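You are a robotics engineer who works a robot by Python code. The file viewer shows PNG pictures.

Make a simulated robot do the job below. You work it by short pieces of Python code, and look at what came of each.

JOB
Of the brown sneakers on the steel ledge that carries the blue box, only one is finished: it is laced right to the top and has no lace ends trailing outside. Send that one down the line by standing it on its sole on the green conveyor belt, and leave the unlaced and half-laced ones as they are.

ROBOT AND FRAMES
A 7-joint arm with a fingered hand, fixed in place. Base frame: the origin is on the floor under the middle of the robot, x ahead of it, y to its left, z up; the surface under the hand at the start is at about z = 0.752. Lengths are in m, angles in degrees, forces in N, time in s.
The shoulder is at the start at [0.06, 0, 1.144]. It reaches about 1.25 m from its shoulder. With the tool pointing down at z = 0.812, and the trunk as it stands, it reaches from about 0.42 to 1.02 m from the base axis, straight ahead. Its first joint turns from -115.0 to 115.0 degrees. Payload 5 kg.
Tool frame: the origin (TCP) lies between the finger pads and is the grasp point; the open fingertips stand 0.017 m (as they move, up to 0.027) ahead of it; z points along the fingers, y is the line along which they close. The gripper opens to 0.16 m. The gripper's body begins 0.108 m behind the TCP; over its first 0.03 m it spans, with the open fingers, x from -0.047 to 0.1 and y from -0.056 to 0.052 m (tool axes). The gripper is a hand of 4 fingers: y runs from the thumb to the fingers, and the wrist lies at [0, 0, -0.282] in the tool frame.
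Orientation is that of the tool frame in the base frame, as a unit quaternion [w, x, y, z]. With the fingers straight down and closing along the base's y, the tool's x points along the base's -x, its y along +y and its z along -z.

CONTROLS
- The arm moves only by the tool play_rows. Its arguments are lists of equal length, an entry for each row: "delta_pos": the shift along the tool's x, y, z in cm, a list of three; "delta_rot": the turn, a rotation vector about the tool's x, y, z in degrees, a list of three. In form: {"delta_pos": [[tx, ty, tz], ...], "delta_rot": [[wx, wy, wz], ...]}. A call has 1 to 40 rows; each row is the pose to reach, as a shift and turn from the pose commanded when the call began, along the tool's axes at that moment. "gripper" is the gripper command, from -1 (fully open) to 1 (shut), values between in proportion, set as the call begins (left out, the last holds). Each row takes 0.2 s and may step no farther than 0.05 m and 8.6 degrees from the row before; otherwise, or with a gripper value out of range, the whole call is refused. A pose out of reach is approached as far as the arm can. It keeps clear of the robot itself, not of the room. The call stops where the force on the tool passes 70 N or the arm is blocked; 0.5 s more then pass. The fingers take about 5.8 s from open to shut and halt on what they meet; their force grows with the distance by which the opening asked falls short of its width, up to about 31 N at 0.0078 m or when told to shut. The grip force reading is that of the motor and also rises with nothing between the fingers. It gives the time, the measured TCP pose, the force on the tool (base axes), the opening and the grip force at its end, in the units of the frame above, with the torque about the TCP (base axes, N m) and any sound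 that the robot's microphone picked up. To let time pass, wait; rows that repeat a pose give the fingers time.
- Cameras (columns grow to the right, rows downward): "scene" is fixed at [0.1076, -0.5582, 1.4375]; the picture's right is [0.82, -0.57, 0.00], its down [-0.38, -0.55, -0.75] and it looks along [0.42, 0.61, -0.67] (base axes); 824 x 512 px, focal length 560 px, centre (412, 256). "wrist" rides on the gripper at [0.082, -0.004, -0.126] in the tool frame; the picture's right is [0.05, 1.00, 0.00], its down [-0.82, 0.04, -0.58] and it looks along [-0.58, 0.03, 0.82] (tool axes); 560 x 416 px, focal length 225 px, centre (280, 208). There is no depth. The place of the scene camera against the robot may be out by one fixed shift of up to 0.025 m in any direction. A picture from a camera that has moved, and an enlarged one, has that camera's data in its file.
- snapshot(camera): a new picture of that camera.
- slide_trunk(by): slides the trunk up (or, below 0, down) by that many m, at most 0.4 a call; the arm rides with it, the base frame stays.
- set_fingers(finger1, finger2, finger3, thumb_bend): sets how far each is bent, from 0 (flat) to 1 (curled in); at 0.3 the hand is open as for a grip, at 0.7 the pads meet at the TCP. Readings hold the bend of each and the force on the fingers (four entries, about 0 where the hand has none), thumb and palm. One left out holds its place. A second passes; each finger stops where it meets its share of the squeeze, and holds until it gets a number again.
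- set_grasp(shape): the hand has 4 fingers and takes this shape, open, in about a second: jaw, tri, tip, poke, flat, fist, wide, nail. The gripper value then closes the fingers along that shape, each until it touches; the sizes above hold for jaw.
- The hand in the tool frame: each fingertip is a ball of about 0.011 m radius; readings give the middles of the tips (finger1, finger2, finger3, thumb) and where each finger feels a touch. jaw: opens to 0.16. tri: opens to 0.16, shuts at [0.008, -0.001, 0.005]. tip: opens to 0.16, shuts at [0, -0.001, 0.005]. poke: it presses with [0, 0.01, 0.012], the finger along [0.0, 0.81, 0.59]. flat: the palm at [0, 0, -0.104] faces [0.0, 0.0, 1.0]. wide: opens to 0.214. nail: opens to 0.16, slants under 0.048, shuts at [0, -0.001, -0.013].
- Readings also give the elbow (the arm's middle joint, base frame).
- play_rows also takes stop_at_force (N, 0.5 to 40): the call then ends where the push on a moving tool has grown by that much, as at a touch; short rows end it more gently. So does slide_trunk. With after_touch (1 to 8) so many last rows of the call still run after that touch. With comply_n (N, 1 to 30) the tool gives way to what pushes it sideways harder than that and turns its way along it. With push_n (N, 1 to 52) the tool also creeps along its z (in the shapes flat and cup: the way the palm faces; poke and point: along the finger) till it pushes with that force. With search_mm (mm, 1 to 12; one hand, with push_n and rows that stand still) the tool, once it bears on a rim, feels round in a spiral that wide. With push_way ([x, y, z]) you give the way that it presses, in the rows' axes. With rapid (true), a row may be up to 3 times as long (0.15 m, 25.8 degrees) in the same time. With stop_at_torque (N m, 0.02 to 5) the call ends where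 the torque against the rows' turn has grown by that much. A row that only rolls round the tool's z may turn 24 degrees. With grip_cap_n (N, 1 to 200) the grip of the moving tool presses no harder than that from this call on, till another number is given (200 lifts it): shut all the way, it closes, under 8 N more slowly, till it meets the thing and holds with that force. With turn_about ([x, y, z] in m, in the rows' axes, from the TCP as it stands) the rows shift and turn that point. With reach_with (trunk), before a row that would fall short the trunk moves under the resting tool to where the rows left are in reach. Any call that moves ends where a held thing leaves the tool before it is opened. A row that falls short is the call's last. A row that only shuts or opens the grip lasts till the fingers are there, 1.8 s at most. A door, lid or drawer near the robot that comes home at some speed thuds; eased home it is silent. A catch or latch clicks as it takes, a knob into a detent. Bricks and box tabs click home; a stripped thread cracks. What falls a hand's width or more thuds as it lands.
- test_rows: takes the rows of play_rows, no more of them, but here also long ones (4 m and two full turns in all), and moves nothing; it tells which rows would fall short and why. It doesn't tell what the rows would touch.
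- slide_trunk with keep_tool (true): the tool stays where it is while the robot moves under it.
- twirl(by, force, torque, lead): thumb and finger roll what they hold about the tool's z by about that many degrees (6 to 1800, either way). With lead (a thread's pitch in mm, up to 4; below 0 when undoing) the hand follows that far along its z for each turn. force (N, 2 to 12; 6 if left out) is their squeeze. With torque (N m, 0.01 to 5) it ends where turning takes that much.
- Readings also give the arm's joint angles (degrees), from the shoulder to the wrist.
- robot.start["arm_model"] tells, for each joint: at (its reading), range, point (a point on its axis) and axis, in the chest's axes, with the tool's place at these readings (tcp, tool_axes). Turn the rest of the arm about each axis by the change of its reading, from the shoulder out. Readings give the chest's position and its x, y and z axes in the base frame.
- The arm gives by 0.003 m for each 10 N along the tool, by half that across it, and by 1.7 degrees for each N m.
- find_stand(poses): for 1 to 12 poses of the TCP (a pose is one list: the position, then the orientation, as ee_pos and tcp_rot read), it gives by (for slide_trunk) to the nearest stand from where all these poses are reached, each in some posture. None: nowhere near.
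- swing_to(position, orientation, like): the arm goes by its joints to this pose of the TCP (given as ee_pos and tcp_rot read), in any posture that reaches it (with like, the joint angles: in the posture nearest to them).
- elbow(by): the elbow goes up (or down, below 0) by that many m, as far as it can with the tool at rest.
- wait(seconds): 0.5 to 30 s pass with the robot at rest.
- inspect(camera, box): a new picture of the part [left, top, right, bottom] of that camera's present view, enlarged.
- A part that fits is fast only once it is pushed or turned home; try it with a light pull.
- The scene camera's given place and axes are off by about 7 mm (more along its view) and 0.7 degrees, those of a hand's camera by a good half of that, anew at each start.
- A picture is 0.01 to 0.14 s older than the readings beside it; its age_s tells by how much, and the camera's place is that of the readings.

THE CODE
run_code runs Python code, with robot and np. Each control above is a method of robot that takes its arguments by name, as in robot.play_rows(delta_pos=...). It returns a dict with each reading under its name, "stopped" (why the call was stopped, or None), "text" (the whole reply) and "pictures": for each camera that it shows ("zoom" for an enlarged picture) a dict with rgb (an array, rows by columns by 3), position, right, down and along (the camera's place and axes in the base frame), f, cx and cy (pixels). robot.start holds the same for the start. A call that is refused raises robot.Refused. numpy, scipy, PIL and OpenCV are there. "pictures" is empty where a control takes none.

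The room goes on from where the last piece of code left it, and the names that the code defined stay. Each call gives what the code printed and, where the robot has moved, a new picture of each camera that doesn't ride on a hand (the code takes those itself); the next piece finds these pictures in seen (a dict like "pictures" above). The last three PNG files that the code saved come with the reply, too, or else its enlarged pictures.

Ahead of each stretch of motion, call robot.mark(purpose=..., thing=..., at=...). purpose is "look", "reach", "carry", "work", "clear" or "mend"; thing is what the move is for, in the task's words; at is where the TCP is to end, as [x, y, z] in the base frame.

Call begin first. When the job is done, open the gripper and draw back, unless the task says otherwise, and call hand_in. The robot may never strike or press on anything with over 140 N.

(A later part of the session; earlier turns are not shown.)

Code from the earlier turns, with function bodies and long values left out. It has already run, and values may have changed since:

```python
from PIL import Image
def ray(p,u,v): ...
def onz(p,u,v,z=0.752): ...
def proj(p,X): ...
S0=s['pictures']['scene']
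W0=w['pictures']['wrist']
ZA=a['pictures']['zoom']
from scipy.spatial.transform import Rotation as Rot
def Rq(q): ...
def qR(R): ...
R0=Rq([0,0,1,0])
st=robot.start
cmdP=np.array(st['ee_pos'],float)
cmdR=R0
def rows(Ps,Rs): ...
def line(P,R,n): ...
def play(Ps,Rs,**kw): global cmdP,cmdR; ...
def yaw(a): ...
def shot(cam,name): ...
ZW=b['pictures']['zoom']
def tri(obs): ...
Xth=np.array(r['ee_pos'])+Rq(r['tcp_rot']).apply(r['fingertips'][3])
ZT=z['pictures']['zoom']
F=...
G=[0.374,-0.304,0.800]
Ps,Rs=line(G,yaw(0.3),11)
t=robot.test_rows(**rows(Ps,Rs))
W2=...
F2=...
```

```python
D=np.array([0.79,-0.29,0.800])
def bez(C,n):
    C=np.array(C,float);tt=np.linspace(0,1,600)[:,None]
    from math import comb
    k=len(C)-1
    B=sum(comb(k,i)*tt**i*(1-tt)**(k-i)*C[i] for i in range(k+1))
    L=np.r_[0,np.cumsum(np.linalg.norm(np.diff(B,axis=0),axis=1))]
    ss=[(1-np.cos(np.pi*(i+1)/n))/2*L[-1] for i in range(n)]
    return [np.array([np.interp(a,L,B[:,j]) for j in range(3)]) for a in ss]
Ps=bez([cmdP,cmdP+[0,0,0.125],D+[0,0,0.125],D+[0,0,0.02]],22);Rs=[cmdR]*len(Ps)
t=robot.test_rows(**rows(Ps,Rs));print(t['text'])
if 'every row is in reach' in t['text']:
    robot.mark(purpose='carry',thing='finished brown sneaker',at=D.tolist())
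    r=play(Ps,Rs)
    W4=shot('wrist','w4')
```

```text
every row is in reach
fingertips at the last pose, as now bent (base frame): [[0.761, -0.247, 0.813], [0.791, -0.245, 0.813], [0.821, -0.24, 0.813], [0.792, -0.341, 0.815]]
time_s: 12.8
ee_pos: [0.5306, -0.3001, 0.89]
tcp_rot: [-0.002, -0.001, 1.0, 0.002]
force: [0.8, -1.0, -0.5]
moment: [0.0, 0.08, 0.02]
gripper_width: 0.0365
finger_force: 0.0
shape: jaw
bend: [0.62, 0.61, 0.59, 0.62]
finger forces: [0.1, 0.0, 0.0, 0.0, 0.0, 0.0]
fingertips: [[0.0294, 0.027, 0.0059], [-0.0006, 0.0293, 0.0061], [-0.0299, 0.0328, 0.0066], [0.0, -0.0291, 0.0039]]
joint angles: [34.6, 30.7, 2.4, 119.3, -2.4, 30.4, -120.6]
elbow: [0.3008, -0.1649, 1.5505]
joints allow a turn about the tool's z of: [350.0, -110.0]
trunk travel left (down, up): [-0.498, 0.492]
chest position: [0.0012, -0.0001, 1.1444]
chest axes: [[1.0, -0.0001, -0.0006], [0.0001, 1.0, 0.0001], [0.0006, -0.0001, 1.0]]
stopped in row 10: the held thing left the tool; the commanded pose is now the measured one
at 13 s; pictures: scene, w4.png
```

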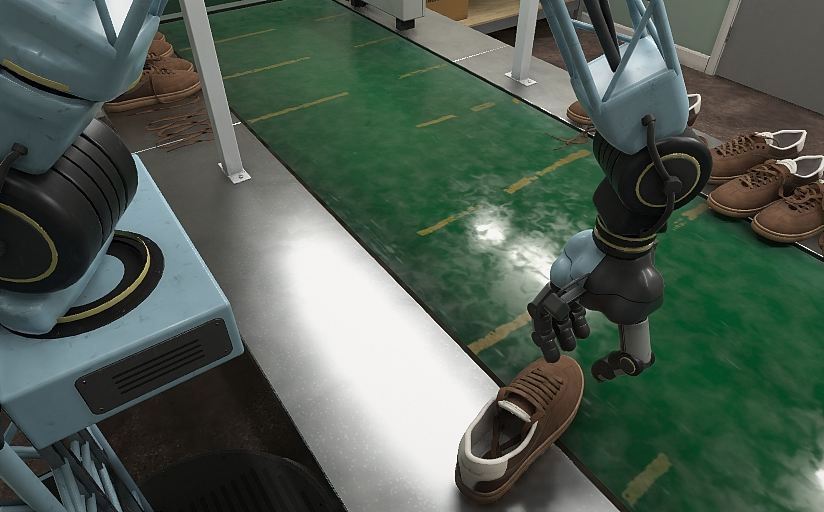

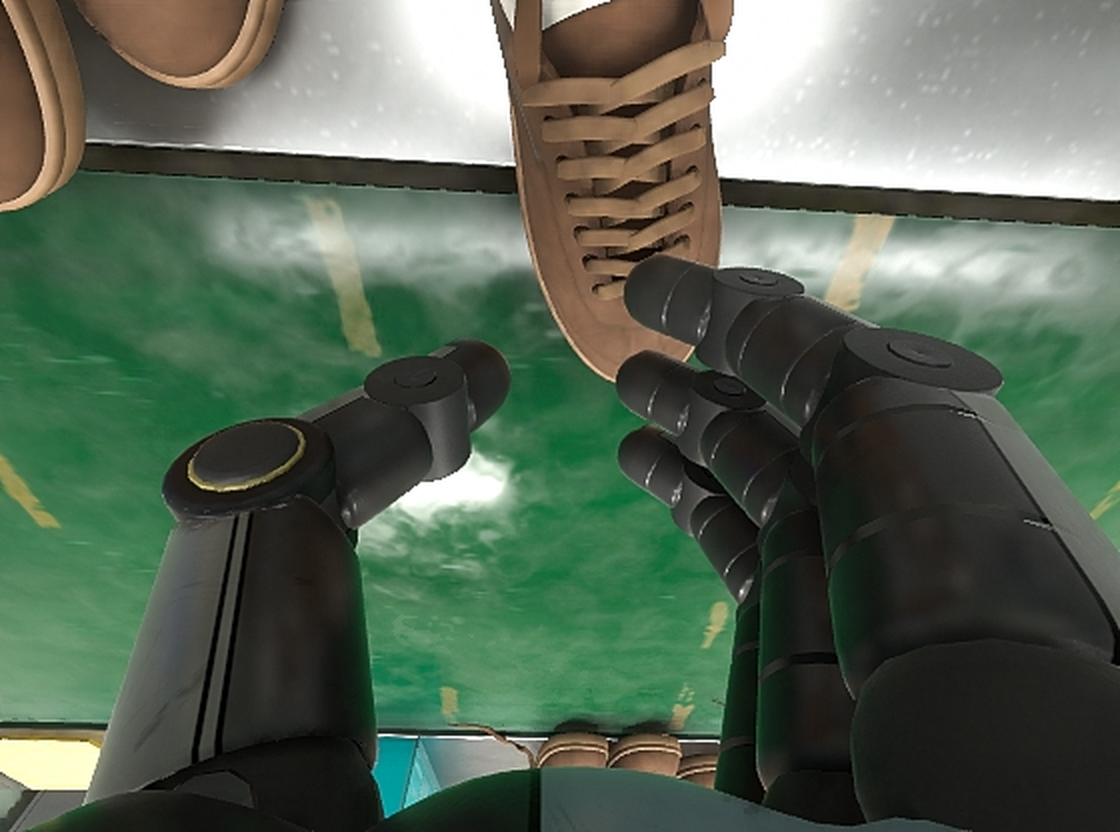

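```python
ZB=robot.inspect(camera='scene',box=[410,340,660,510])['pictures']['zoom']
ZW4=robot.inspect(camera='wrist',box=[180,0,450,200])['pictures']['zoom']
ZW5=robot.inspect(camera='wrist',box=[0,0,200,150])['pictures']['zoom']
print({k:v for k,v in ZW4.items() if k!='rgb'})
```

```text
{'position': array([ 0.4488, -0.3063,  1.0172]), 'right': array([-0.0519,  0.9986,  0.0063]), 'down': array([0.8194, 0.039 , 0.5719]), 'along': array([ 0.5708,  0.0349, -0.8203]), 'f': 467.1, 'cx': 207.4, 'cy': 431.4, 'age_s': 0.09}
at 14 s; pictures: 033_zoom.png, 034_zoom.png, 035_zoom.png
```

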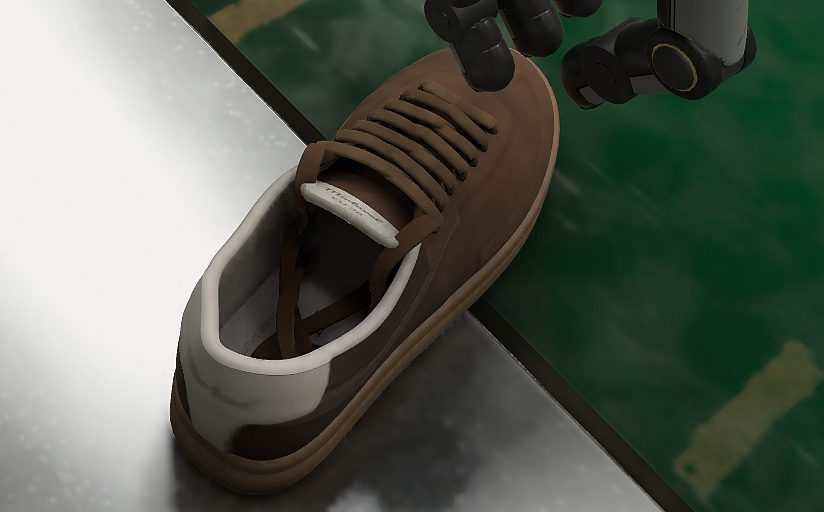

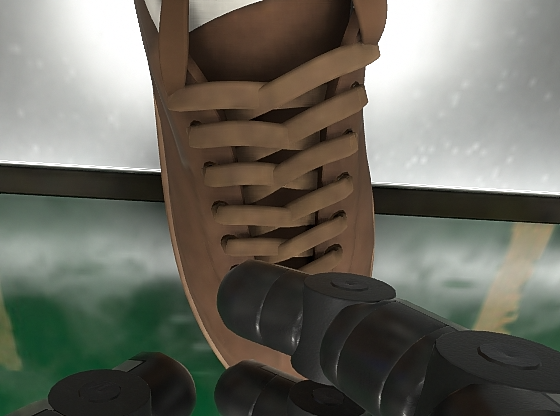

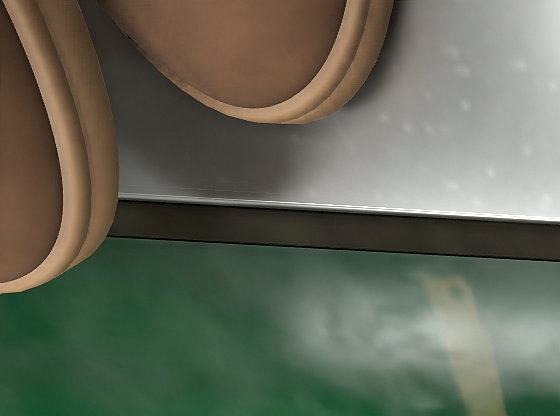

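```python
from scipy.optimize import least_squares
M={n:tri([(ZW,a_),(W2,b_)])[0] for n,(a_,b_) in F2.items() if n!='L'}
def corr(p,x):
    q=dict(p);R=Rot.from_rotvec(x[3:]);q['position']=p['position']+x[:3]
    for k in('right','down','along'): q[k]=R.apply(p[k])
    return q
obs=[(ZA,M[n],F[n][0]) for n in M]
tips0=[np.array(st['ee_pos'])+R0.apply(t) for t in st['fingertips']]
obs+=[(S0,tips0[0],(331.3,67.2)),(S0,tips0[3],(393.1,96.5)),(ZT,Xth,(553,428))]
tips4=[np.array(r['ee_pos'])+Rq(r['tcp_rot']).apply(t) for t in r['fingertips']]
obs+=[(ZB,tips4[0],(489,67)),(ZB,tips4[1],(537,32))]
def res(x):
    e=[]
    for p,X,uv in obs:
        e+=list((proj(corr(p,x),X)-uv)/p['f']*np.linalg.norm(X-p['position'])/0.002)
    return np.r_[e,x[:3]/0.02,x[3:]/0.012]
sol=least_squares(res,np.zeros(6));cx_=sol.x;print(cx_[:3],np.degrees(cx_[3:]),sol.fun.round(1))
ZBc=corr(ZB,cx_);ZAc=corr(ZA,cx_);Sc=corr(S0,cx_)
FB=dict(topR=(440,224),topL=(322,144),e1R=(494,130),e1L=(424,86),tR=(396,243),tL=(303,188))
A_=[];B_=[]
for n in FB:
    a_=onz(ZAc,*F[n][0],M[n][2]);b_=onz(ZBc,*FB[n],M[n][2]);A_.append(a_);B_.append(b_);print(n,M[n],a_,b_)
A_=np.array(A_);B_=np.array(B_)
a0=A_[:,:2]-A_[:,:2].mean(0);b0=B_[:,:2]-B_[:,:2].mean(0)
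th=np.arctan2((a0[:,0]*b0[:,1]-a0[:,1]*b0[:,0]).sum(),(a0*b0).sum());print('yaw',np.degrees(th))
Rz=Rot.from_euler('z',th)
print('old grasp ->',Rz.apply(np.array([0.376,-0.3035,0.8])-A_.mean(0))+B_.mean(0))
for n,(u,v,zz) in dict(topR=(168,102,.8434),topL=(379,52,.8434),soleR=(165,205,.778),soleR2=(185,300,.778),soleL=(373,220,.778)).items(): print(n,onz(ZW4,u,v,zz))
print(tri([(ZW4,(168,102)),(ZBc,FB['topR'])]),tri([(ZW4,(379,52)),(ZBc,FB['topL'])]))
print('sole top edge');
for uv in [(175,390),(200,445),(250,465),(300,452),(350,403),(400,345),(450,298),(500,252),(540,195),(557,130),(545,80),(520,55)]: print(uv,onz(ZBc,*uv,0.779))
print('sole bottom edge');
for uv in [(172,425),(205,477),(255,494),(305,475),(355,425),(400,370),(450,325),(500,277)]: print(uv,onz(ZBc,*uv,0.753))
print('neighbour toe',onz(ZW,65,335,.785),onz(W4,105,44,.785))
```

```text
[-0.0824  0.0314 -0.0306] [ -2.9499 -10.5805   0.6785] [ 20.2  16.6 -18.9 -10.4  39.3 -16.2  17.  -33.1   4.4  24.9 -24.    5.9
   4.4  -2.    2.7   4.2  -6.6   0.3 -19.6   3.5 -20.9   5.5  -4.1   1.6
  -1.5  -4.3 -15.4   1. ]
topR [ 0.3653 -0.3356  0.8424] [ 0.3518 -0.2894  0.8424] [ 0.5003 -0.3189  0.8424]
topL [ 0.3624 -0.2713  0.8444] [ 0.3816 -0.3063  0.8444] [ 0.4795 -0.2638  0.8444]
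e1R [ 0.4373 -0.3227  0.8245] [ 0.3492 -0.3133  0.8245] [ 0.5787 -0.2859  0.8245]
e1L [ 0.4367 -0.2825  0.8244] [ 0.3637 -0.3213  0.8244] [ 0.5661 -0.2508  0.8244]
tR [ 0.3382 -0.3264  0.848 ] [ 0.3629 -0.2794  0.848 ] [ 0.4709 -0.319   0.848 ]
tL [ 0.339  -0.2801  0.8441] [ 0.3893 -0.2915  0.8441] [ 0.456  -0.2777  0.8441]
yaw 136.86486425700255
old grasp -> [ 0.5039 -0.277   0.8   ]
topR [ 0.4484 -0.3172  0.8434]
topL [ 0.4334 -0.2561  0.8434]
soleR [ 0.4877 -0.3226  0.778 ]
soleR2 [ 0.5323 -0.3121  0.778 ]
soleL [ 0.4891 -0.2238  0.778 ]
(array([ 0.4542, -0.3255,  0.8897]), [0.0125, 0.0125]) (array([ 0.4395, -0.2788,  0.8943]), [0.0078, 0.0078])
sole top edge
(175, 390) [ 0.3853 -0.3026  0.779 ]
(200, 445) [ 0.3796 -0.327   0.779 ]
(250, 465) [ 0.3928 -0.3439  0.779 ]
(300, 452) [ 0.4153 -0.3498  0.779 ]
(350, 403) [ 0.4498 -0.3436  0.779 ]
(400, 345) [ 0.4897 -0.3337  0.779 ]
(450, 298) [ 0.5284 -0.3273  0.779 ]
(500, 252) [ 0.5693 -0.3208  0.779 ]
(540, 195) [ 0.6134 -0.3069  0.779 ]
(557, 130) [ 0.6536 -0.2825  0.779 ]
(545, 80) [ 0.6737 -0.256   0.779 ]
(520, 55) [ 0.674  -0.2374  0.779 ]
sole bottom edge
(172, 425) [ 0.389  -0.3056  0.753 ]
(205, 477) [ 0.3872 -0.331   0.753 ]
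(255, 494) [ 0.4016 -0.3473  0.753 ]
(305, 475) [ 0.4265 -0.3514  0.753 ]
(355, 425) [ 0.4622 -0.345   0.753 ]
(400, 370) [ 0.4998 -0.3351  0.753 ]
(450, 325) [ 0.5385 -0.3296  0.753 ]
(500, 277) [ 0.581  -0.3225  0.753 ]
neighbour toe [ 0.4576 -0.4659  0.785 ] [ 0.4521 -0.4499  0.785 ]
at 14 s; pictures: none, as the robot has not moved
```

```python
obs[:6]=[(ZA,M[n],F[n][1]) for n in M]
sol=least_squares(res,np.zeros(6));cx_=sol.x;print(cx_[:3],np.degrees(cx_[3:]),sol.fun.round(1))
ZBc=corr(ZB,cx_);ZAc=corr(ZA,cx_);Sc=corr(S0,cx_)
A_=[];B_=[]
for n in FB:
    a_=onz(ZAc,*F[n][1],M[n][2]);b_=onz(ZBc,*FB[n],M[n][2]);A_.append(a_);B_.append(b_);print(n,M[n],a_,b_)
A_=np.array(A_);B_=np.array(B_)
a0=A_[:,:2]-A_[:,:2].mean(0);b0=B_[:,:2]-B_[:,:2].mean(0)
th=np.arctan2((a0[:,0]*b0[:,1]-a0[:,1]*b0[:,0]).sum(),(a0*b0).sum());print('yaw',np.degrees(th))
Rz=Rot.from_euler('z',th)
print('old grasp ->',Rz.apply(np.array([0.376,-0.3035,0.8])-A_.mean(0))+B_.mean(0))
print(tri([(ZW4,(168,102)),(ZBc,FB['topR'])]),tri([(ZW4,(379,52)),(ZBc,FB['topL'])]))
print('sole top edge');
for uv in [(175,390),(200,445),(250,465),(300,452),(350,403),(400,345),(450,298),(500,252),(540,195),(557,130),(545,80),(520,55)]: print(uv,onz(ZBc,*uv,0.779))
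print('sole bottom edge');
for uv in [(172,425),(205,477),(255,494),(305,475),(355,425),(400,370),(450,325),(500,277)]: print(uv,onz(ZBc,*uv,0.753))
for zz in (0.745,0.752,0.76,0.765): print(zz,'ledge edge x',onz(ZW4,100,168,zz)[0].round(4),onz(ZW4,450,191,zz)[0].round(4),onz(W2,350,263,zz)[0].round(4),onz(ZW,370,353,zz)[0].round(4),onz(ZBc,560,400,zz)[0].round(4),'belt edge',onz(ZW4,450,218,zz)[0].round(4),onz(W2,350,268,zz)[0].round(4),onz(ZW,370,364,zz)[0].round(4),onz(ZBc,583,400,zz)[0].round(4))
z=robot.inspect(camera='scene',box=[590,85,710,160])
```

```text
[-0.015   0.0239  0.0221] [-0.2193 -0.096  -0.5696] [ 2.3  2.1 -0.6  1.   1.1  0.6 -0.3 -0.5  0.6  2.7  0.2  1.9  1.6  0.6
  1.8 -0.7  2.6 -0.2 -4.4 -3.9 -5.2 -3.9 -0.7  1.2  1.1 -0.3 -0.1 -0.8]
topR [ 0.3653 -0.3356  0.8424] [ 0.3647 -0.3298  0.8424] [ 0.4547 -0.3117  0.8424]
topL [ 0.3624 -0.2713  0.8444] [ 0.3649 -0.2702  0.8444] [ 0.44   -0.2549  0.8444]
e1R [ 0.4373 -0.3227  0.8245] [ 0.4366 -0.3205  0.8245] [ 0.5198 -0.2846  0.8245]
e1L [ 0.4367 -0.2825  0.8244] [ 0.4365 -0.2835  0.8244] [ 0.5113 -0.249   0.8244]
tR [ 0.3382 -0.3264  0.848 ] [ 0.3409 -0.3216  0.848 ] [ 0.4303 -0.3098  0.848 ]
tL [ 0.339  -0.2801  0.8441] [ 0.3412 -0.2766  0.8441] [ 0.4186 -0.2666  0.8441]
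yaw 14.905626648910054
old grasp -> [ 0.4586 -0.2837  0.8   ]
(array([ 0.4482, -0.3162,  0.8539]), [0.0004, 0.0004]) (array([ 0.4344, -0.2594,  0.8544]), [0.0, 0.0])
sole top edge
(175, 390) [ 0.3421 -0.2819  0.779 ]
(200, 445) [ 0.3357 -0.3066  0.779 ]
(250, 465) [ 0.3472 -0.3248  0.779 ]
(300, 452) [ 0.3676 -0.3325  0.779 ]
(350, 403) [ 0.399  -0.3287  0.779 ]
(400, 345) [ 0.4348 -0.3217  0.779 ]
(450, 298) [ 0.4687 -0.3182  0.779 ]
(500, 252) [ 0.5038 -0.3148  0.779 ]
(540, 195) [ 0.5413 -0.3046  0.779 ]
(557, 130) [ 0.5754 -0.2842  0.779 ]
(545, 80) [ 0.593  -0.2604  0.779 ]
(520, 55) [ 0.5944 -0.2426  0.779 ]
sole bottom edge
(172, 425) [ 0.3407 -0.284   0.753 ]
(205, 477) [ 0.338  -0.3099  0.753 ]
(255, 494) [ 0.3506 -0.3275  0.753 ]
(305, 475) [ 0.3732 -0.3335  0.753 ]
(355, 425) [ 0.4057 -0.3295  0.753 ]
(400, 370) [ 0.4395 -0.3223  0.753 ]
(450, 325) [ 0.4733 -0.3195  0.753 ]
(500, 277) [ 0.5099 -0.3156  0.753 ]
0.745 ledge edge x 0.4775 0.4787 0.4968 0.4878 0.4916 belt edge 0.4916 0.5056 0.4991 0.5
0.752 ledge edge x 0.4768 0.4779 0.4889 0.484 0.4877 belt edge 0.4905 0.4974 0.4951 0.496
0.76 ledge edge x 0.4759 0.4771 0.48 0.4797 0.4833 belt edge 0.4892 0.4881 0.4905 0.4914
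0.765 ledge edge x 0.4754 0.4765 0.4744 0.477 0.4805 belt edge 0.4884 0.4822 0.4877 0.4886
at 14 s; pictures: 036_zoom.png
```

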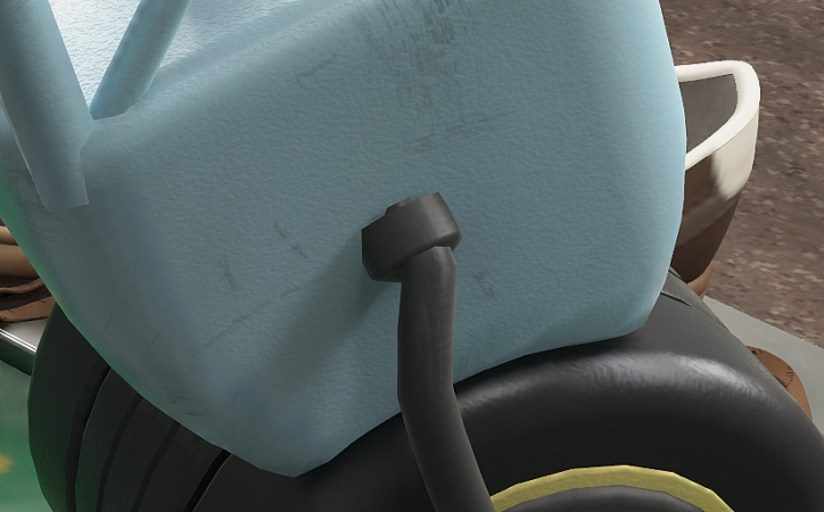

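```python
import cv2
sn=robot.inspect(camera='wrist',box=[190,110,390,270]);ZF=sn['pictures']['zoom'];print(sn['text'])
im=cv2.resize(ZF['rgb'],None,fx=2,fy=2,interpolation=cv2.INTER_CUBIC)
im=(255*(im/255.)**0.6).astype(np.uint8)
for X in tips4:
    d=X-ZF['position'];d/=np.linalg.norm(d);e1=np.cross(d,[0,0,1]);e1/=np.linalg.norm(e1);e2=np.cross(d,e1)
    for a_ in np.linspace(0,6.28,40):
        uv=proj(ZF,X+0.011*(np.cos(a_)*e1+np.sin(a_)*e2))*2
        cv2.circle(im,(int(uv[0]),int(uv[1])),1,(255,0,0),-1)
Image.fromarray(im).save('tips.png')
im=cv2.resize(W0['rgb'],None,fx=2,fy=2,interpolation=cv2.INTER_CUBIC)
im=(255*(im/255.)**0.6).astype(np.uint8)
for X in tips0:
    d=X-W0['position'];d/=np.linalg.norm(d);e1=np.cross(d,[0,0,1]);e1/=np.linalg.norm(e1);e2=np.cross(d,e1)
    for a_ in np.linspace(0,6.28,40):
        uv=proj(W0,X+0.011*(np.cos(a_)*e1+np.sin(a_)*e2))*2
        cv2.circle(im,(int(uv[0]),int(uv[1])),1,(255,0,0),-1)
Image.fromarray(im).save('tips0.png')
```

```text
2.60 times; it has an f, cx and cy of its own
at 14 s; pictures: tips.png, tips0.png
```

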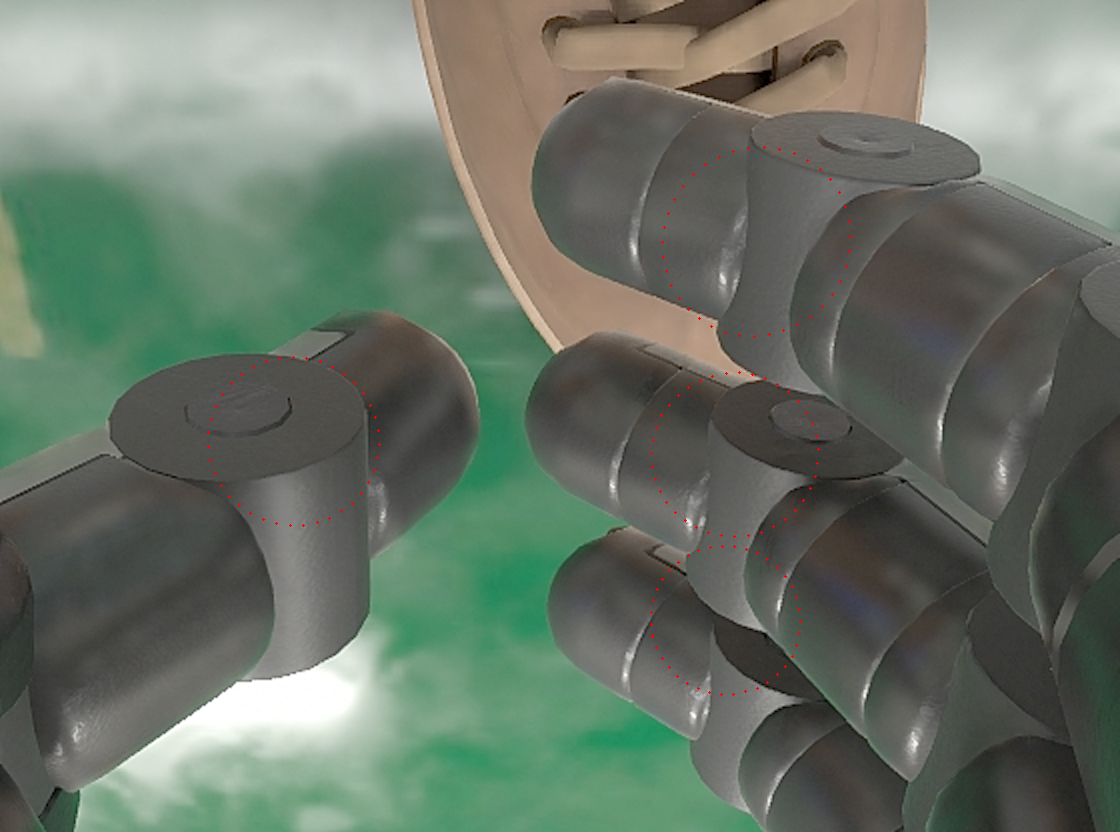

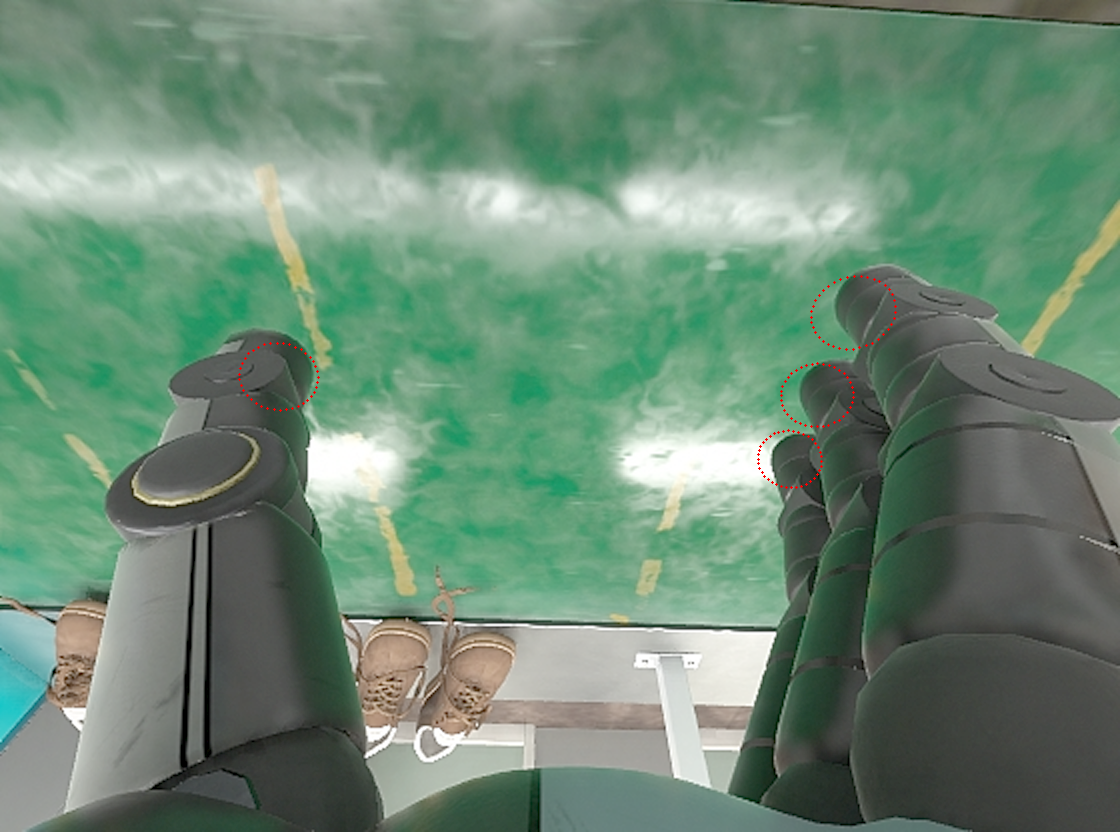

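```python
P4=np.array(r['ee_pos']);R4=Rq(r['tcp_rot'])
shut=[[0.03,0.011,0.006],[0,0.011,0.006],[-0.03,0.011,0.006],[0,-0.013,0.004]]
tips4=[P4+R4.apply(t) for t in shut]
def corrw(p,x):
    B=np.array([p['right'],p['down'],p['along']]).T
    return corr(p,np.r_[B@x[:3],B@x[3:]])
ow=[(W0,tips0[i],np.array(uv)/2) for i,uv in enumerate([(880,305),(838,393),(804,463),(270,365)])]+[(ZF,tips4[i],np.array(uv)/2) for i,uv in enumerate([(625,180),(608,420),(622,605),(393,405)])]
def resw(x):
    e=[]
    for p,X,uv in ow: e+=list((proj(corrw(p,x),X)-uv)/p['f']*0.15/0.001)
    return np.r_[e,x[:3]/0.006,x[3:]/0.007]
sw=least_squares(resw,np.zeros(6));xw=sw.x;print(xw[:3],np.degrees(xw[3:]),sw.fun.round(1))
ZWc,W2c,ZW4c,W0c=[corrw(p,xw) for p in (ZW,W2,ZW4,W0)]
M={n:tri([(ZWc,a_),(W2c,b_)])[0] for n,(a_,b_) in F2.items() if n!='L'};print(M)
obs=[(ZA,M[n],F[n][1]) for n in M]+[(S0,tips0[0],(331.3,67.2)),(S0,tips0[3],(393.1,96.5)),(ZT,Xth,(553,428)),(ZB,tips4[0],(489,67)),(ZB,tips4[1],(537,32))]
sol=least_squares(res,np.zeros(6));cx_=sol.x;print(cx_[:3],np.degrees(cx_[3:]),sol.fun.round(1))
ZBc=corr(ZB,cx_);ZAc=corr(ZA,cx_);Sc=corr(S0,cx_)
A_=np.array([onz(ZAc,*F[n][1],M[n][2]) for n in FB]);B_=np.array([onz(ZBc,*FB[n],M[n][2]) for n in FB]);print(B_)
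a0=A_[:,:2]-A_[:,:2].mean(0);b0=B_[:,:2]-B_[:,:2].mean(0)
th=np.arctan2((a0[:,0]*b0[:,1]-a0[:,1]*b0[:,0]).sum(),(a0*b0).sum());print('yaw',np.degrees(th))
print('old grasp ->',Rot.from_euler('z',th).apply(np.array([0.376,-0.3050,0.8])-A_.mean(0))+B_.mean(0))
print(tri([(ZW4c,(168,102)),(ZBc,FB['topR'])]),tri([(ZW4c,(379,52)),(ZBc,FB['topL'])]))
for zz in (0.745,0.752,0.76,0.765): print(zz,'ledge edge x',onz(ZW4c,450,191,zz)[0].round(4),onz(W2c,350,263,zz)[0].round(4),onz(ZWc,370,353,zz)[0].round(4),onz(ZBc,560,400,zz)[0].round(4),'belt edge',onz(ZW4c,450,218,zz)[0].round(4),onz(W2c,350,268,zz)[0].round(4),onz(ZWc,370,364,zz)[0].round(4),onz(ZBc,583,400,zz)[0].round(4))
for uv in [(172,425),(205,477),(255,494),(305,475),(355,425),(400,370),(450,325),(500,277)]: print(uv,onz(ZBc,*uv,0.753))
for uv in [(540,195),(557,130),(545,80),(520,55)]: print(uv,onz(ZBc,*uv,0.782))
for n,(u,v,zz) in dict(soleR0=(155,110,.775),soleR=(165,205,.775),soleR2=(185,300,.775),soleL=(373,220,.775)).items(): print(n,onz(ZW4c,u,v,zz))
print('neigh',onz(ZWc,131,240,.775),onz(ZWc,110,312,.78),onz(corrw(W4,xw),140,0,.775),onz(corrw(W4,xw),128,35,.78))
```

```text
[0.0006 0.0025 0.0093] [ 0.0341 -0.537  -0.6209] [-0.6 -1.5 -0.5 -1.1  0.4 -1.7 -1.2 -0.4  1.9  1.5  0.4  0.5 -4.2  0.3
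  3.3  2.2  0.1  0.4  1.6  0.1 -1.3 -1.5]
{'topR': array([ 0.3734, -0.337 ,  0.8354]), 'topL': array([ 0.3686, -0.273 ,  0.8397]), 'e1R': array([ 0.4449, -0.3238,  0.8183]), 'e1L': array([ 0.4433, -0.2837,  0.8186]), 'tR': array([ 0.3462, -0.3278,  0.8404]), 'tL': array([ 0.3452, -0.282 ,  0.8405])}
[-0.0098  0.0142  0.0149] [ 0.1723 -0.2433 -0.2335] [ 2.3  0.9 -0.9 -0.   1.  -0.4 -0.6 -1.2  0.6  1.6 -0.   0.5  0.5  0.4
  0.1 -1.3 -0.8 -2.  -1.3  0.4 -0.9  1.  -0.5  0.7  0.7  0.3 -0.4 -0.3]
[[ 0.4615 -0.3142  0.8354]
 [ 0.4453 -0.2581  0.8397]
 [ 0.5264 -0.2867  0.8183]
 [ 0.5175 -0.2511  0.8186]
 [ 0.4373 -0.3122  0.8404]
 [ 0.4233 -0.2706  0.8405]]
yaw 15.028609801545324
old grasp -> [ 0.4586 -0.2861  0.8   ]
(array([ 0.4558, -0.3179,  0.8452]), [0.0001, 0.0001]) (array([ 0.4415, -0.2607,  0.8462]), [0.0005, 0.0005])
0.745 ledge edge x 0.4848 0.4955 0.4909 0.4948 belt edge 0.4972 0.504 0.5019 0.5032
0.752 ledge edge x 0.484 0.4878 0.4871 0.4909 belt edge 0.4961 0.4959 0.4979 0.4992
0.76 ledge edge x 0.4831 0.4789 0.4828 0.4864 belt edge 0.4949 0.4866 0.4934 0.4946
0.765 ledge edge x 0.4826 0.4733 0.4801 0.4836 belt edge 0.4941 0.4808 0.4905 0.4917
(172, 425) [ 0.3445 -0.2891  0.753 ]
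(205, 477) [ 0.3419 -0.3149  0.753 ]
(255, 494) [ 0.3545 -0.3324  0.753 ]
(305, 475) [ 0.377  -0.3382  0.753 ]
(355, 425) [ 0.4092 -0.3339  0.753 ]
(400, 370) [ 0.4428 -0.3266  0.753 ]
(450, 325) [ 0.4765 -0.3236  0.753 ]
(500, 277) [ 0.5128 -0.3194  0.753 ]
(540, 195) [ 0.5419 -0.3095  0.782 ]
(557, 130) [ 0.5756 -0.2891  0.782 ]
(545, 80) [ 0.5931 -0.2654  0.782 ]
(520, 55) [ 0.5945 -0.2477  0.782 ]
soleR0 [ 0.4587 -0.3288  0.775 ]
soleR [ 0.4946 -0.3245  0.775 ]
soleR2 [ 0.5386 -0.314   0.775 ]
soleL [ 0.4955 -0.2274  0.775 ]
neigh [ 0.3939 -0.4082  0.775 ] [ 0.4455 -0.4307  0.78  ] [ 0.4301 -0.4174  0.775 ] [ 0.4528 -0.4313  0.78  ]
at 14 s; pictures: none, as the robot has not moved
```

```python
G2=np.array([0.461,-0.2860,0.784]);RG=yaw(15)
def sm(a): a=np.clip(a,0,1);return (1-np.cos(np.pi*a))/2
n=25;rv=(cmdR.inv()*RG).as_rotvec()
Ps=[];Rs=[]
for i in range(1,n+1):
    h=sm(i/16);v=sm((i-14)/11)
    Ps.append(np.r_[cmdP[:2]+(G2[:2]-cmdP[:2])*h,cmdP[2]+(G2[2]-cmdP[2])*v]);Rs.append(cmdR*Rot.from_rotvec(rv*h))
t=robot.test_rows(**rows(Ps,Rs));print(t['text'])
if 'every row is in reach' in t['text']:
    robot.mark(purpose='mend',thing='finished brown sneaker',at=[0.461,-0.286,0.773])
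    r=play(Ps,Rs,gripper=-0.45)
    W5=shot('wrist','w5')
    z=robot.inspect(camera='scene',box=[430,340,660,510])
    Image.fromarray(z['pictures']['zoom']['rgb']).save('z5.png')
```

```text
every row is in reach
fingertips at the last pose, as now bent (base frame): [[0.429, -0.285, 0.779], [0.458, -0.276, 0.779], [0.485, -0.263, 0.779], [0.464, -0.301, 0.781]]
time_s: 19.5
ee_pos: [0.4605, -0.2862, 0.7848]
tcp_rot: [-0.001, -0.132, 0.991, 0.0]
force: [-0.5, 0.6, -0.3]
moment: [0.02, 0.02, 0.0]
gripper_width: 0.1161
finger_force: 0.0
shape: jaw
bend: [0.41, 0.41, 0.41, 0.41]
finger forces: [0.0, 0.1, 0.1, 0.0, 0.1, 0.0]
fingertips: [[0.0297, 0.0681, 0.007], [-0.0001, 0.0681, 0.0071], [-0.0303, 0.0679, 0.0074], [0.0001, -0.0711, 0.0042]]
joint angles: [38.7, 38.9, 3.7, 128.1, -10.3, 13.3, -130.8]
elbow: [0.3331, -0.2151, 1.5078]
joints allow a turn about the tool's z of: [360.0, -100.0]
trunk travel left (down, up): [-0.498, 0.492]
chest position: [0.0006, -0.0, 1.1444]
chest axes: [[1.0, 0.0, 0.0001], [0.0, 1.0, 0.0], [-0.0001, 0.0, 1.0]]
at 20 s; pictures: scene, w5.png, z5.png
```

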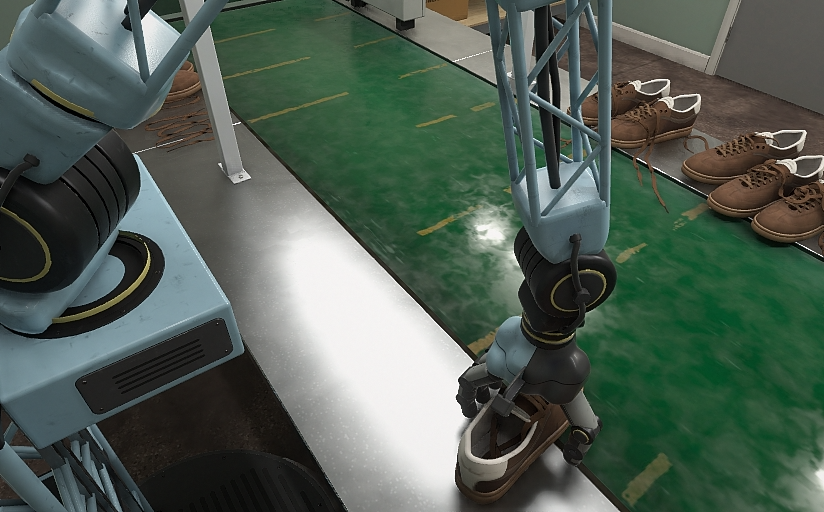

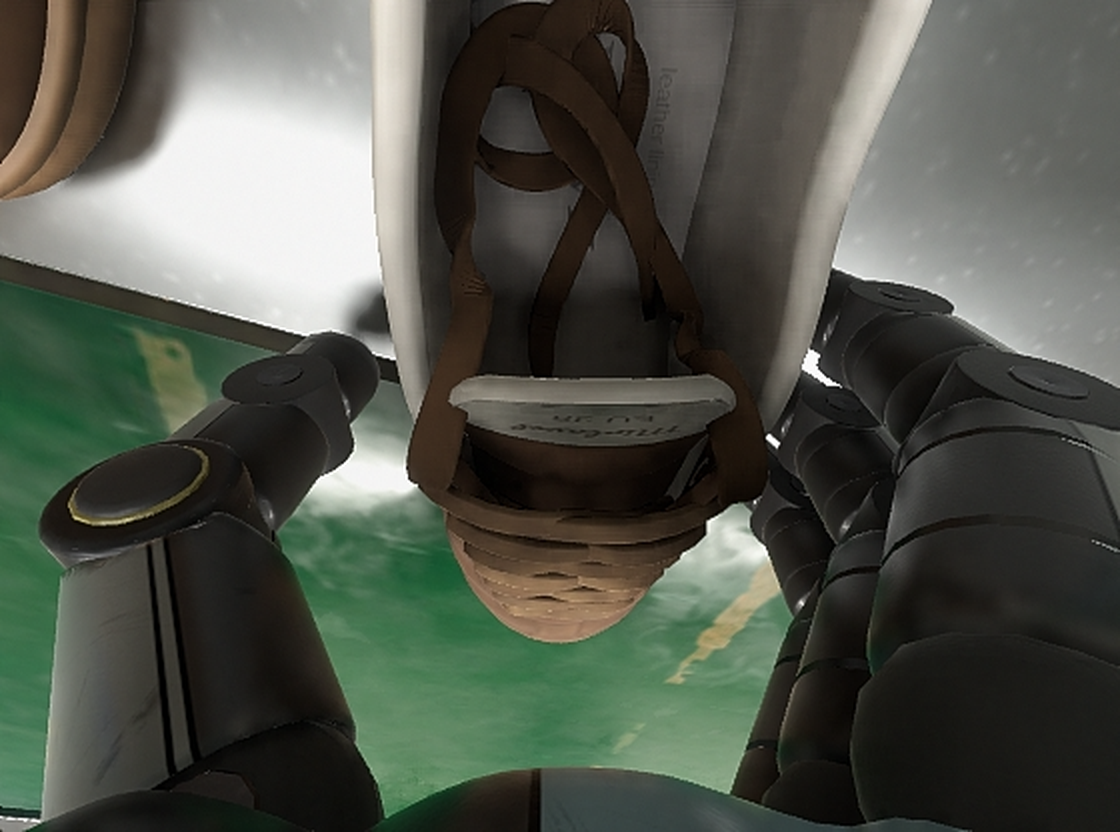

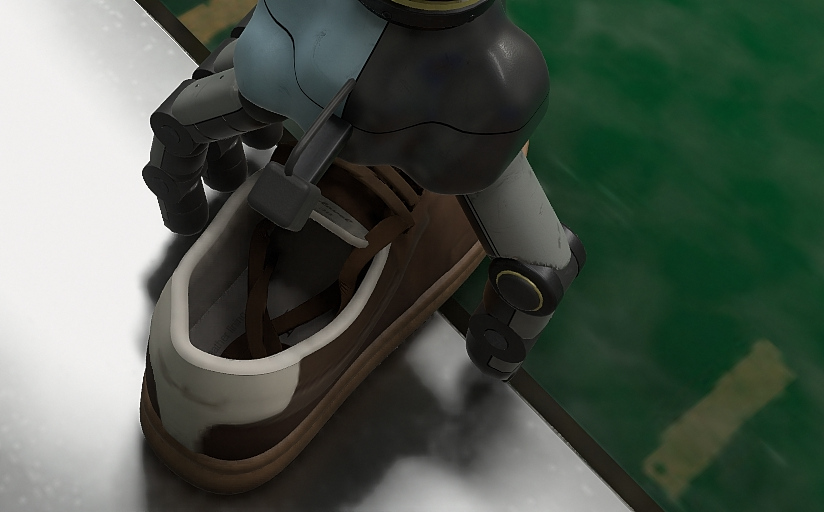

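```python
G3=np.array([0.461,-0.2855,0.7725])
Ps,Rs=line(G3,RG,4)
r=play(Ps,Rs,stop_at_force=4)
if r['stopped']:
    r=play([cmdP+[0,0,0.002]]*2,[cmdR]*2,gripper=1,grip_cap_n=200)
else:
    r=play([cmdP],[cmdR],gripper=1,grip_cap_n=200)
W6=shot('wrist','w6')
z=robot.inspect(camera='scene',box=[430,340,660,510]);Z6=z['pictures']['zoom']
Image.fromarray(Z6['rgb']).save('z6.png')
```

```text
time_s: 20.8
ee_pos: [0.4591, -0.2866, 0.779]
tcp_rot: [-0.001, -0.132, 0.991, 0.001]
force: [0.3, -0.4, 1.2]
moment: [0.04, 0.01, -0.01]
gripper_width: 0.1164
finger_force: 0.0
shape: jaw
bend: [0.41, 0.41, 0.41, 0.41]
finger forces: [0.0, 0.8, 0.1, 0.0, 0.0, 0.0]
fingertips: [[0.0297, 0.0681, 0.007], [-0.0001, 0.0691, 0.0076], [-0.0303, 0.0679, 0.0074], [0.0001, -0.0711, 0.0042]]
touch: [-, [-0.0006, 0.073, 0.0177], -, -]
joint angles: [38.8, 39.6, 3.7, 128.0, -10.6, 12.7, -130.7]
elbow: [0.3364, -0.2189, 1.4971]
joints allow a turn about the tool's z of: [360.0, -100.0]
trunk travel left (down, up): [-0.498, 0.492]
chest position: [0.0007, -0.0002, 1.1444]
chest axes: [[1.0, 0.0, -0.0001], [0.0, 1.0, 0.0001], [0.0001, -0.0001, 1.0]]
stopped in row 4: the force on the tool changed by as much as was asked; the commanded pose now lies on the row's line, as far along as the tool got
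time_s: 21.6
ee_pos: [0.461, -0.2857, 0.7802]
tcp_rot: [-0.001, -0.132, 0.991, 0.0]
force: [0.2, 0.2, 0.2]
moment: [-0.01, -0.04, 0.01]
gripper_width: 0.1057
finger_force: 0.0
shape: jaw
bend: [0.45, 0.44, 0.45, 0.43]
finger forces: [0.0, 0.0, 0.1, 0.0, 0.0, 0.0]
fingertips: [[0.03, 0.0609, 0.0069], [0.0004, 0.0619, 0.0068], [-0.0302, 0.0595, 0.0058], [-0.0006, -0.0666, 0.0037]]
joint angles: [38.5, 39.3, 3.6, 128.1, -10.6, 12.8, -130.5]
elbow: [0.3328, -0.2161, 1.5005]
joints allow a turn about the tool's z of: [360.0, -100.0]
trunk travel left (down, up): [-0.498, 0.492]
chest position: [0.0007, -0.0001, 1.1444]
chest axes: [[1.0, 0.0, -0.0001], [0.0, 1.0, 0.0001], [0.0001, -0.0001, 1.0]]
at 22 s; pictures: scene, w6.png, z6.png
```

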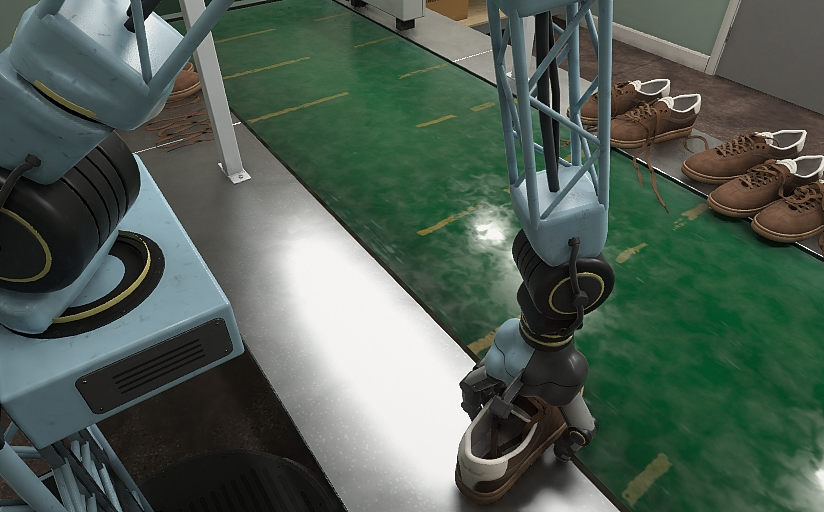

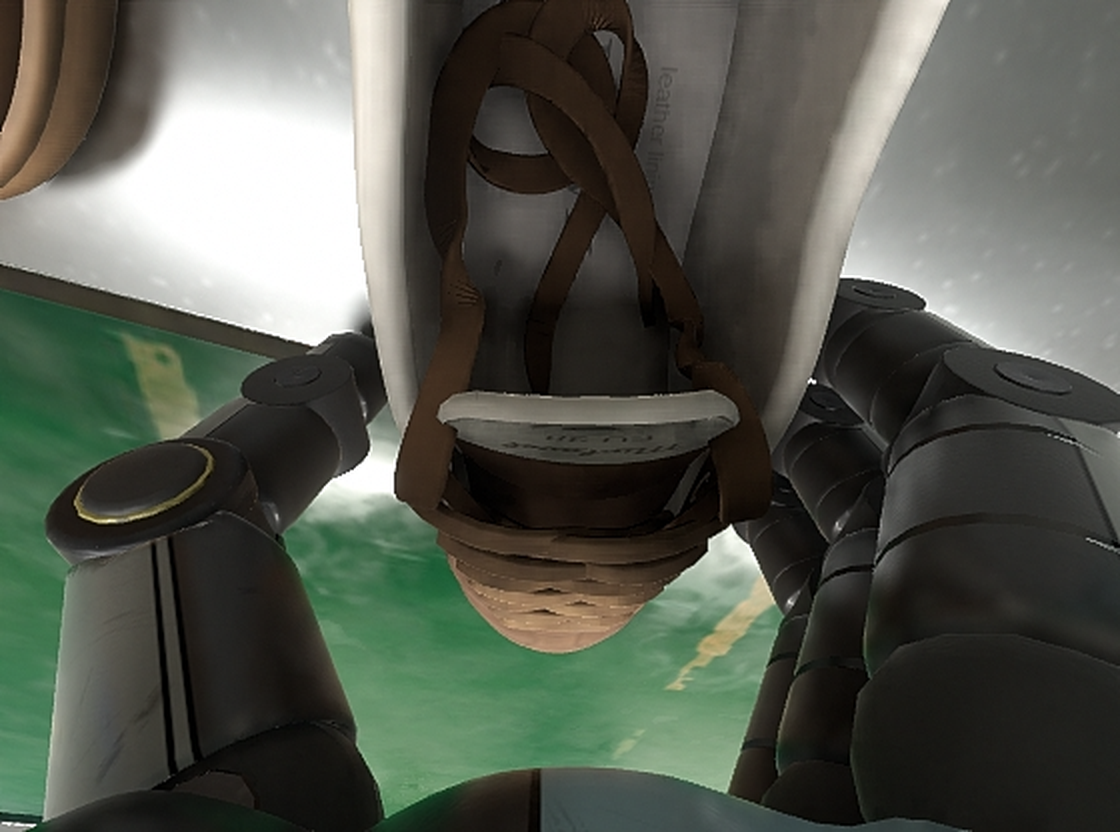

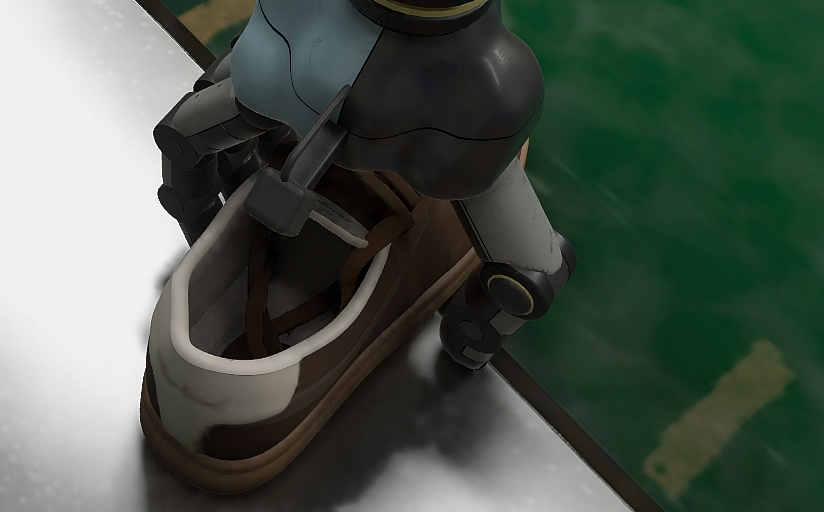

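```python
r=robot.wait(seconds=0.5);print(r['text'])
W6=shot('wrist','w6')
z=robot.inspect(camera='scene',box=[430,340,660,510]);Z6=z['pictures']['zoom']
Image.fromarray((255*(Z6['rgb']/255.)**0.6).astype(np.uint8)).save('z6.png')
```

```text
time_s: 23.3
ee_pos: [0.4622, -0.2868, 0.7805]
tcp_rot: [0.0, -0.131, 0.991, -0.001]
force: [0.4, -1.8, 0.0]
mean force: [-0.21, -1.16, -0.01]
moment: [-0.05, -0.05, -0.02]
gripper_width: 0.0796
finger_force: 30.6
shape: jaw
bend: [0.5, 0.49, 0.48, 0.51]
finger forces: [7.7, 8.4, 7.6, 0.0, 24.6, 0.1]
fingertips: [[0.0294, 0.0503, 0.0062], [0.0001, 0.0531, 0.0065], [-0.0302, 0.055, 0.0065], [0.0004, -0.0506, 0.004]]
touch: [[0.0303, 0.0418, 0.0055], [-0.0008, 0.0449, 0.0054], [-0.0318, 0.0476, 0.006], [-0.0014, -0.0402, 0.0049]]
joint angles: [38.5, 39.4, 3.5, 128.1, -10.6, 12.7, -130.5]
elbow: [0.3377, -0.2167, 1.5037]
trunk travel left (down, up): [-0.498, 0.492]
chest position: [0.0007, -0.0002, 1.1444]
chest axes: [[1.0, -0.0001, -0.0001], [0.0001, 1.0, 0.0002], [0.0001, -0.0002, 1.0]]
at 23 s; pictures: scene, w6.png, z6.png
```

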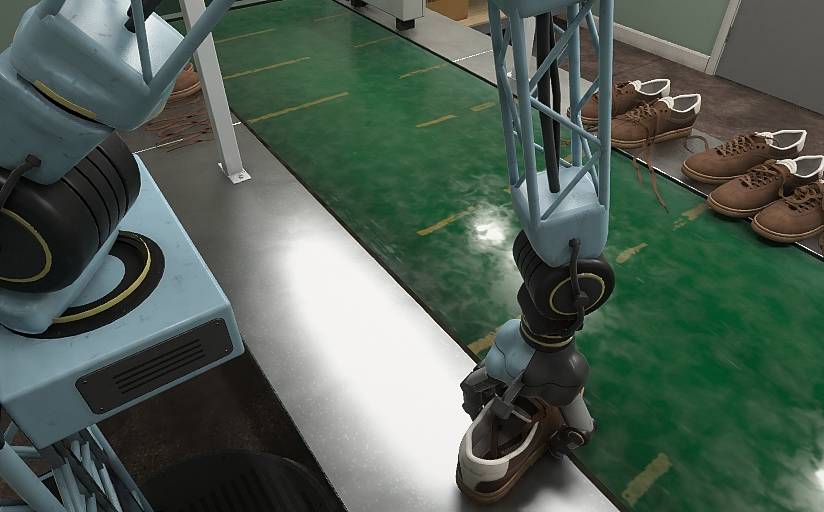

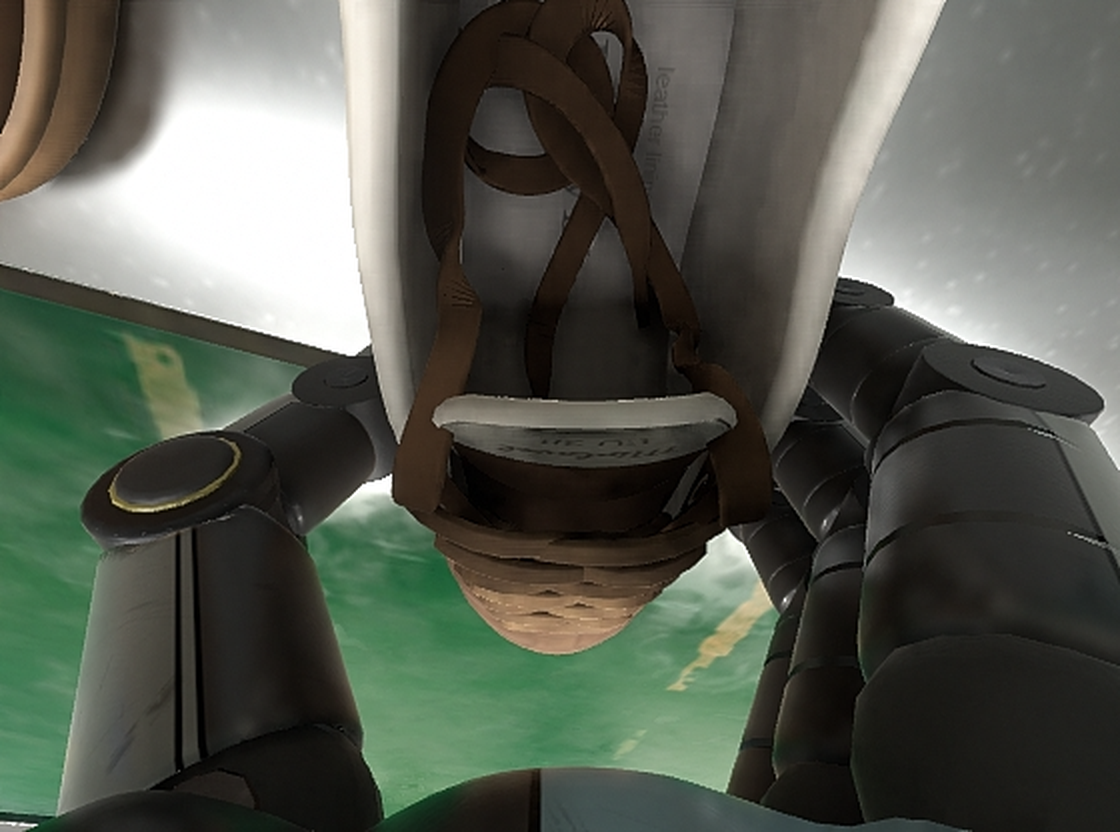

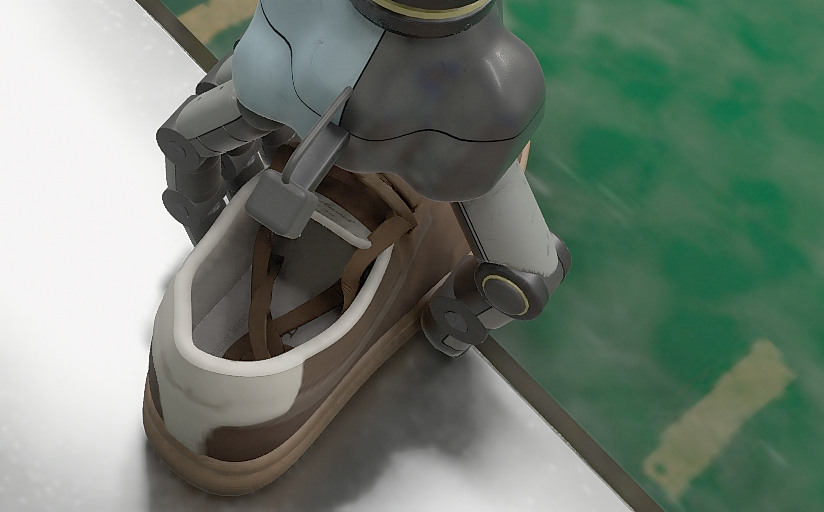

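```python
robot.mark(purpose='carry',thing='finished brown sneaker',at=[0.76,-0.27,0.78])
cmdP=np.array([0.461,-0.2857,0.7802]);cmdR=RG
Ps,Rs=line(cmdP+[0,0,0.028],cmdR,7)
r=play(Ps,Rs)
W7=shot('wrist','w7')
z=robot.inspect(camera='scene',box=[430,340,660,510]);Z7=z['pictures']['zoom']
Image.fromarray((255*(Z7['rgb']/255.)**0.6).astype(np.uint8)).save('z7.png')
```

```text
time_s: 25.2
ee_pos: [0.4616, -0.2858, 0.81]
tcp_rot: [-0.001, -0.132, 0.991, -0.001]
force: [-0.1, -1.0, -3.0]
moment: [-0.02, 0.01, 0.03]
gripper_width: 0.0791
finger_force: 30.9
shape: jaw
bend: [0.5, 0.49, 0.48, 0.51]
finger forces: [9.8, 10.5, 9.8, 0.0, 30.0, 0.1]
fingertips: [[0.0294, 0.0503, 0.0062], [0.0001, 0.0531, 0.0065], [-0.0302, 0.055, 0.0065], [-0.0003, -0.0501, 0.0042]]
touch: [[0.0302, 0.0424, 0.0049], [-0.0011, 0.0453, 0.0041], [-0.0309, 0.0468, 0.0055], [-0.001, -0.0409, 0.0051]]
joint angles: [39.7, 35.8, 4.8, 128.6, -10.6, 15.9, -130.6]
elbow: [0.315, -0.2047, 1.5241]
joints allow a turn about the tool's z of: [360.0, -90.0]
trunk travel left (down, up): [-0.498, 0.492]
chest position: [0.0008, -0.0001, 1.1444]
chest axes: [[1.0, 0.0, -0.0002], [0.0, 1.0, 0.0001], [0.0002, -0.0001, 1.0]]
at 25 s; pictures: scene, w7.png, z7.png
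```

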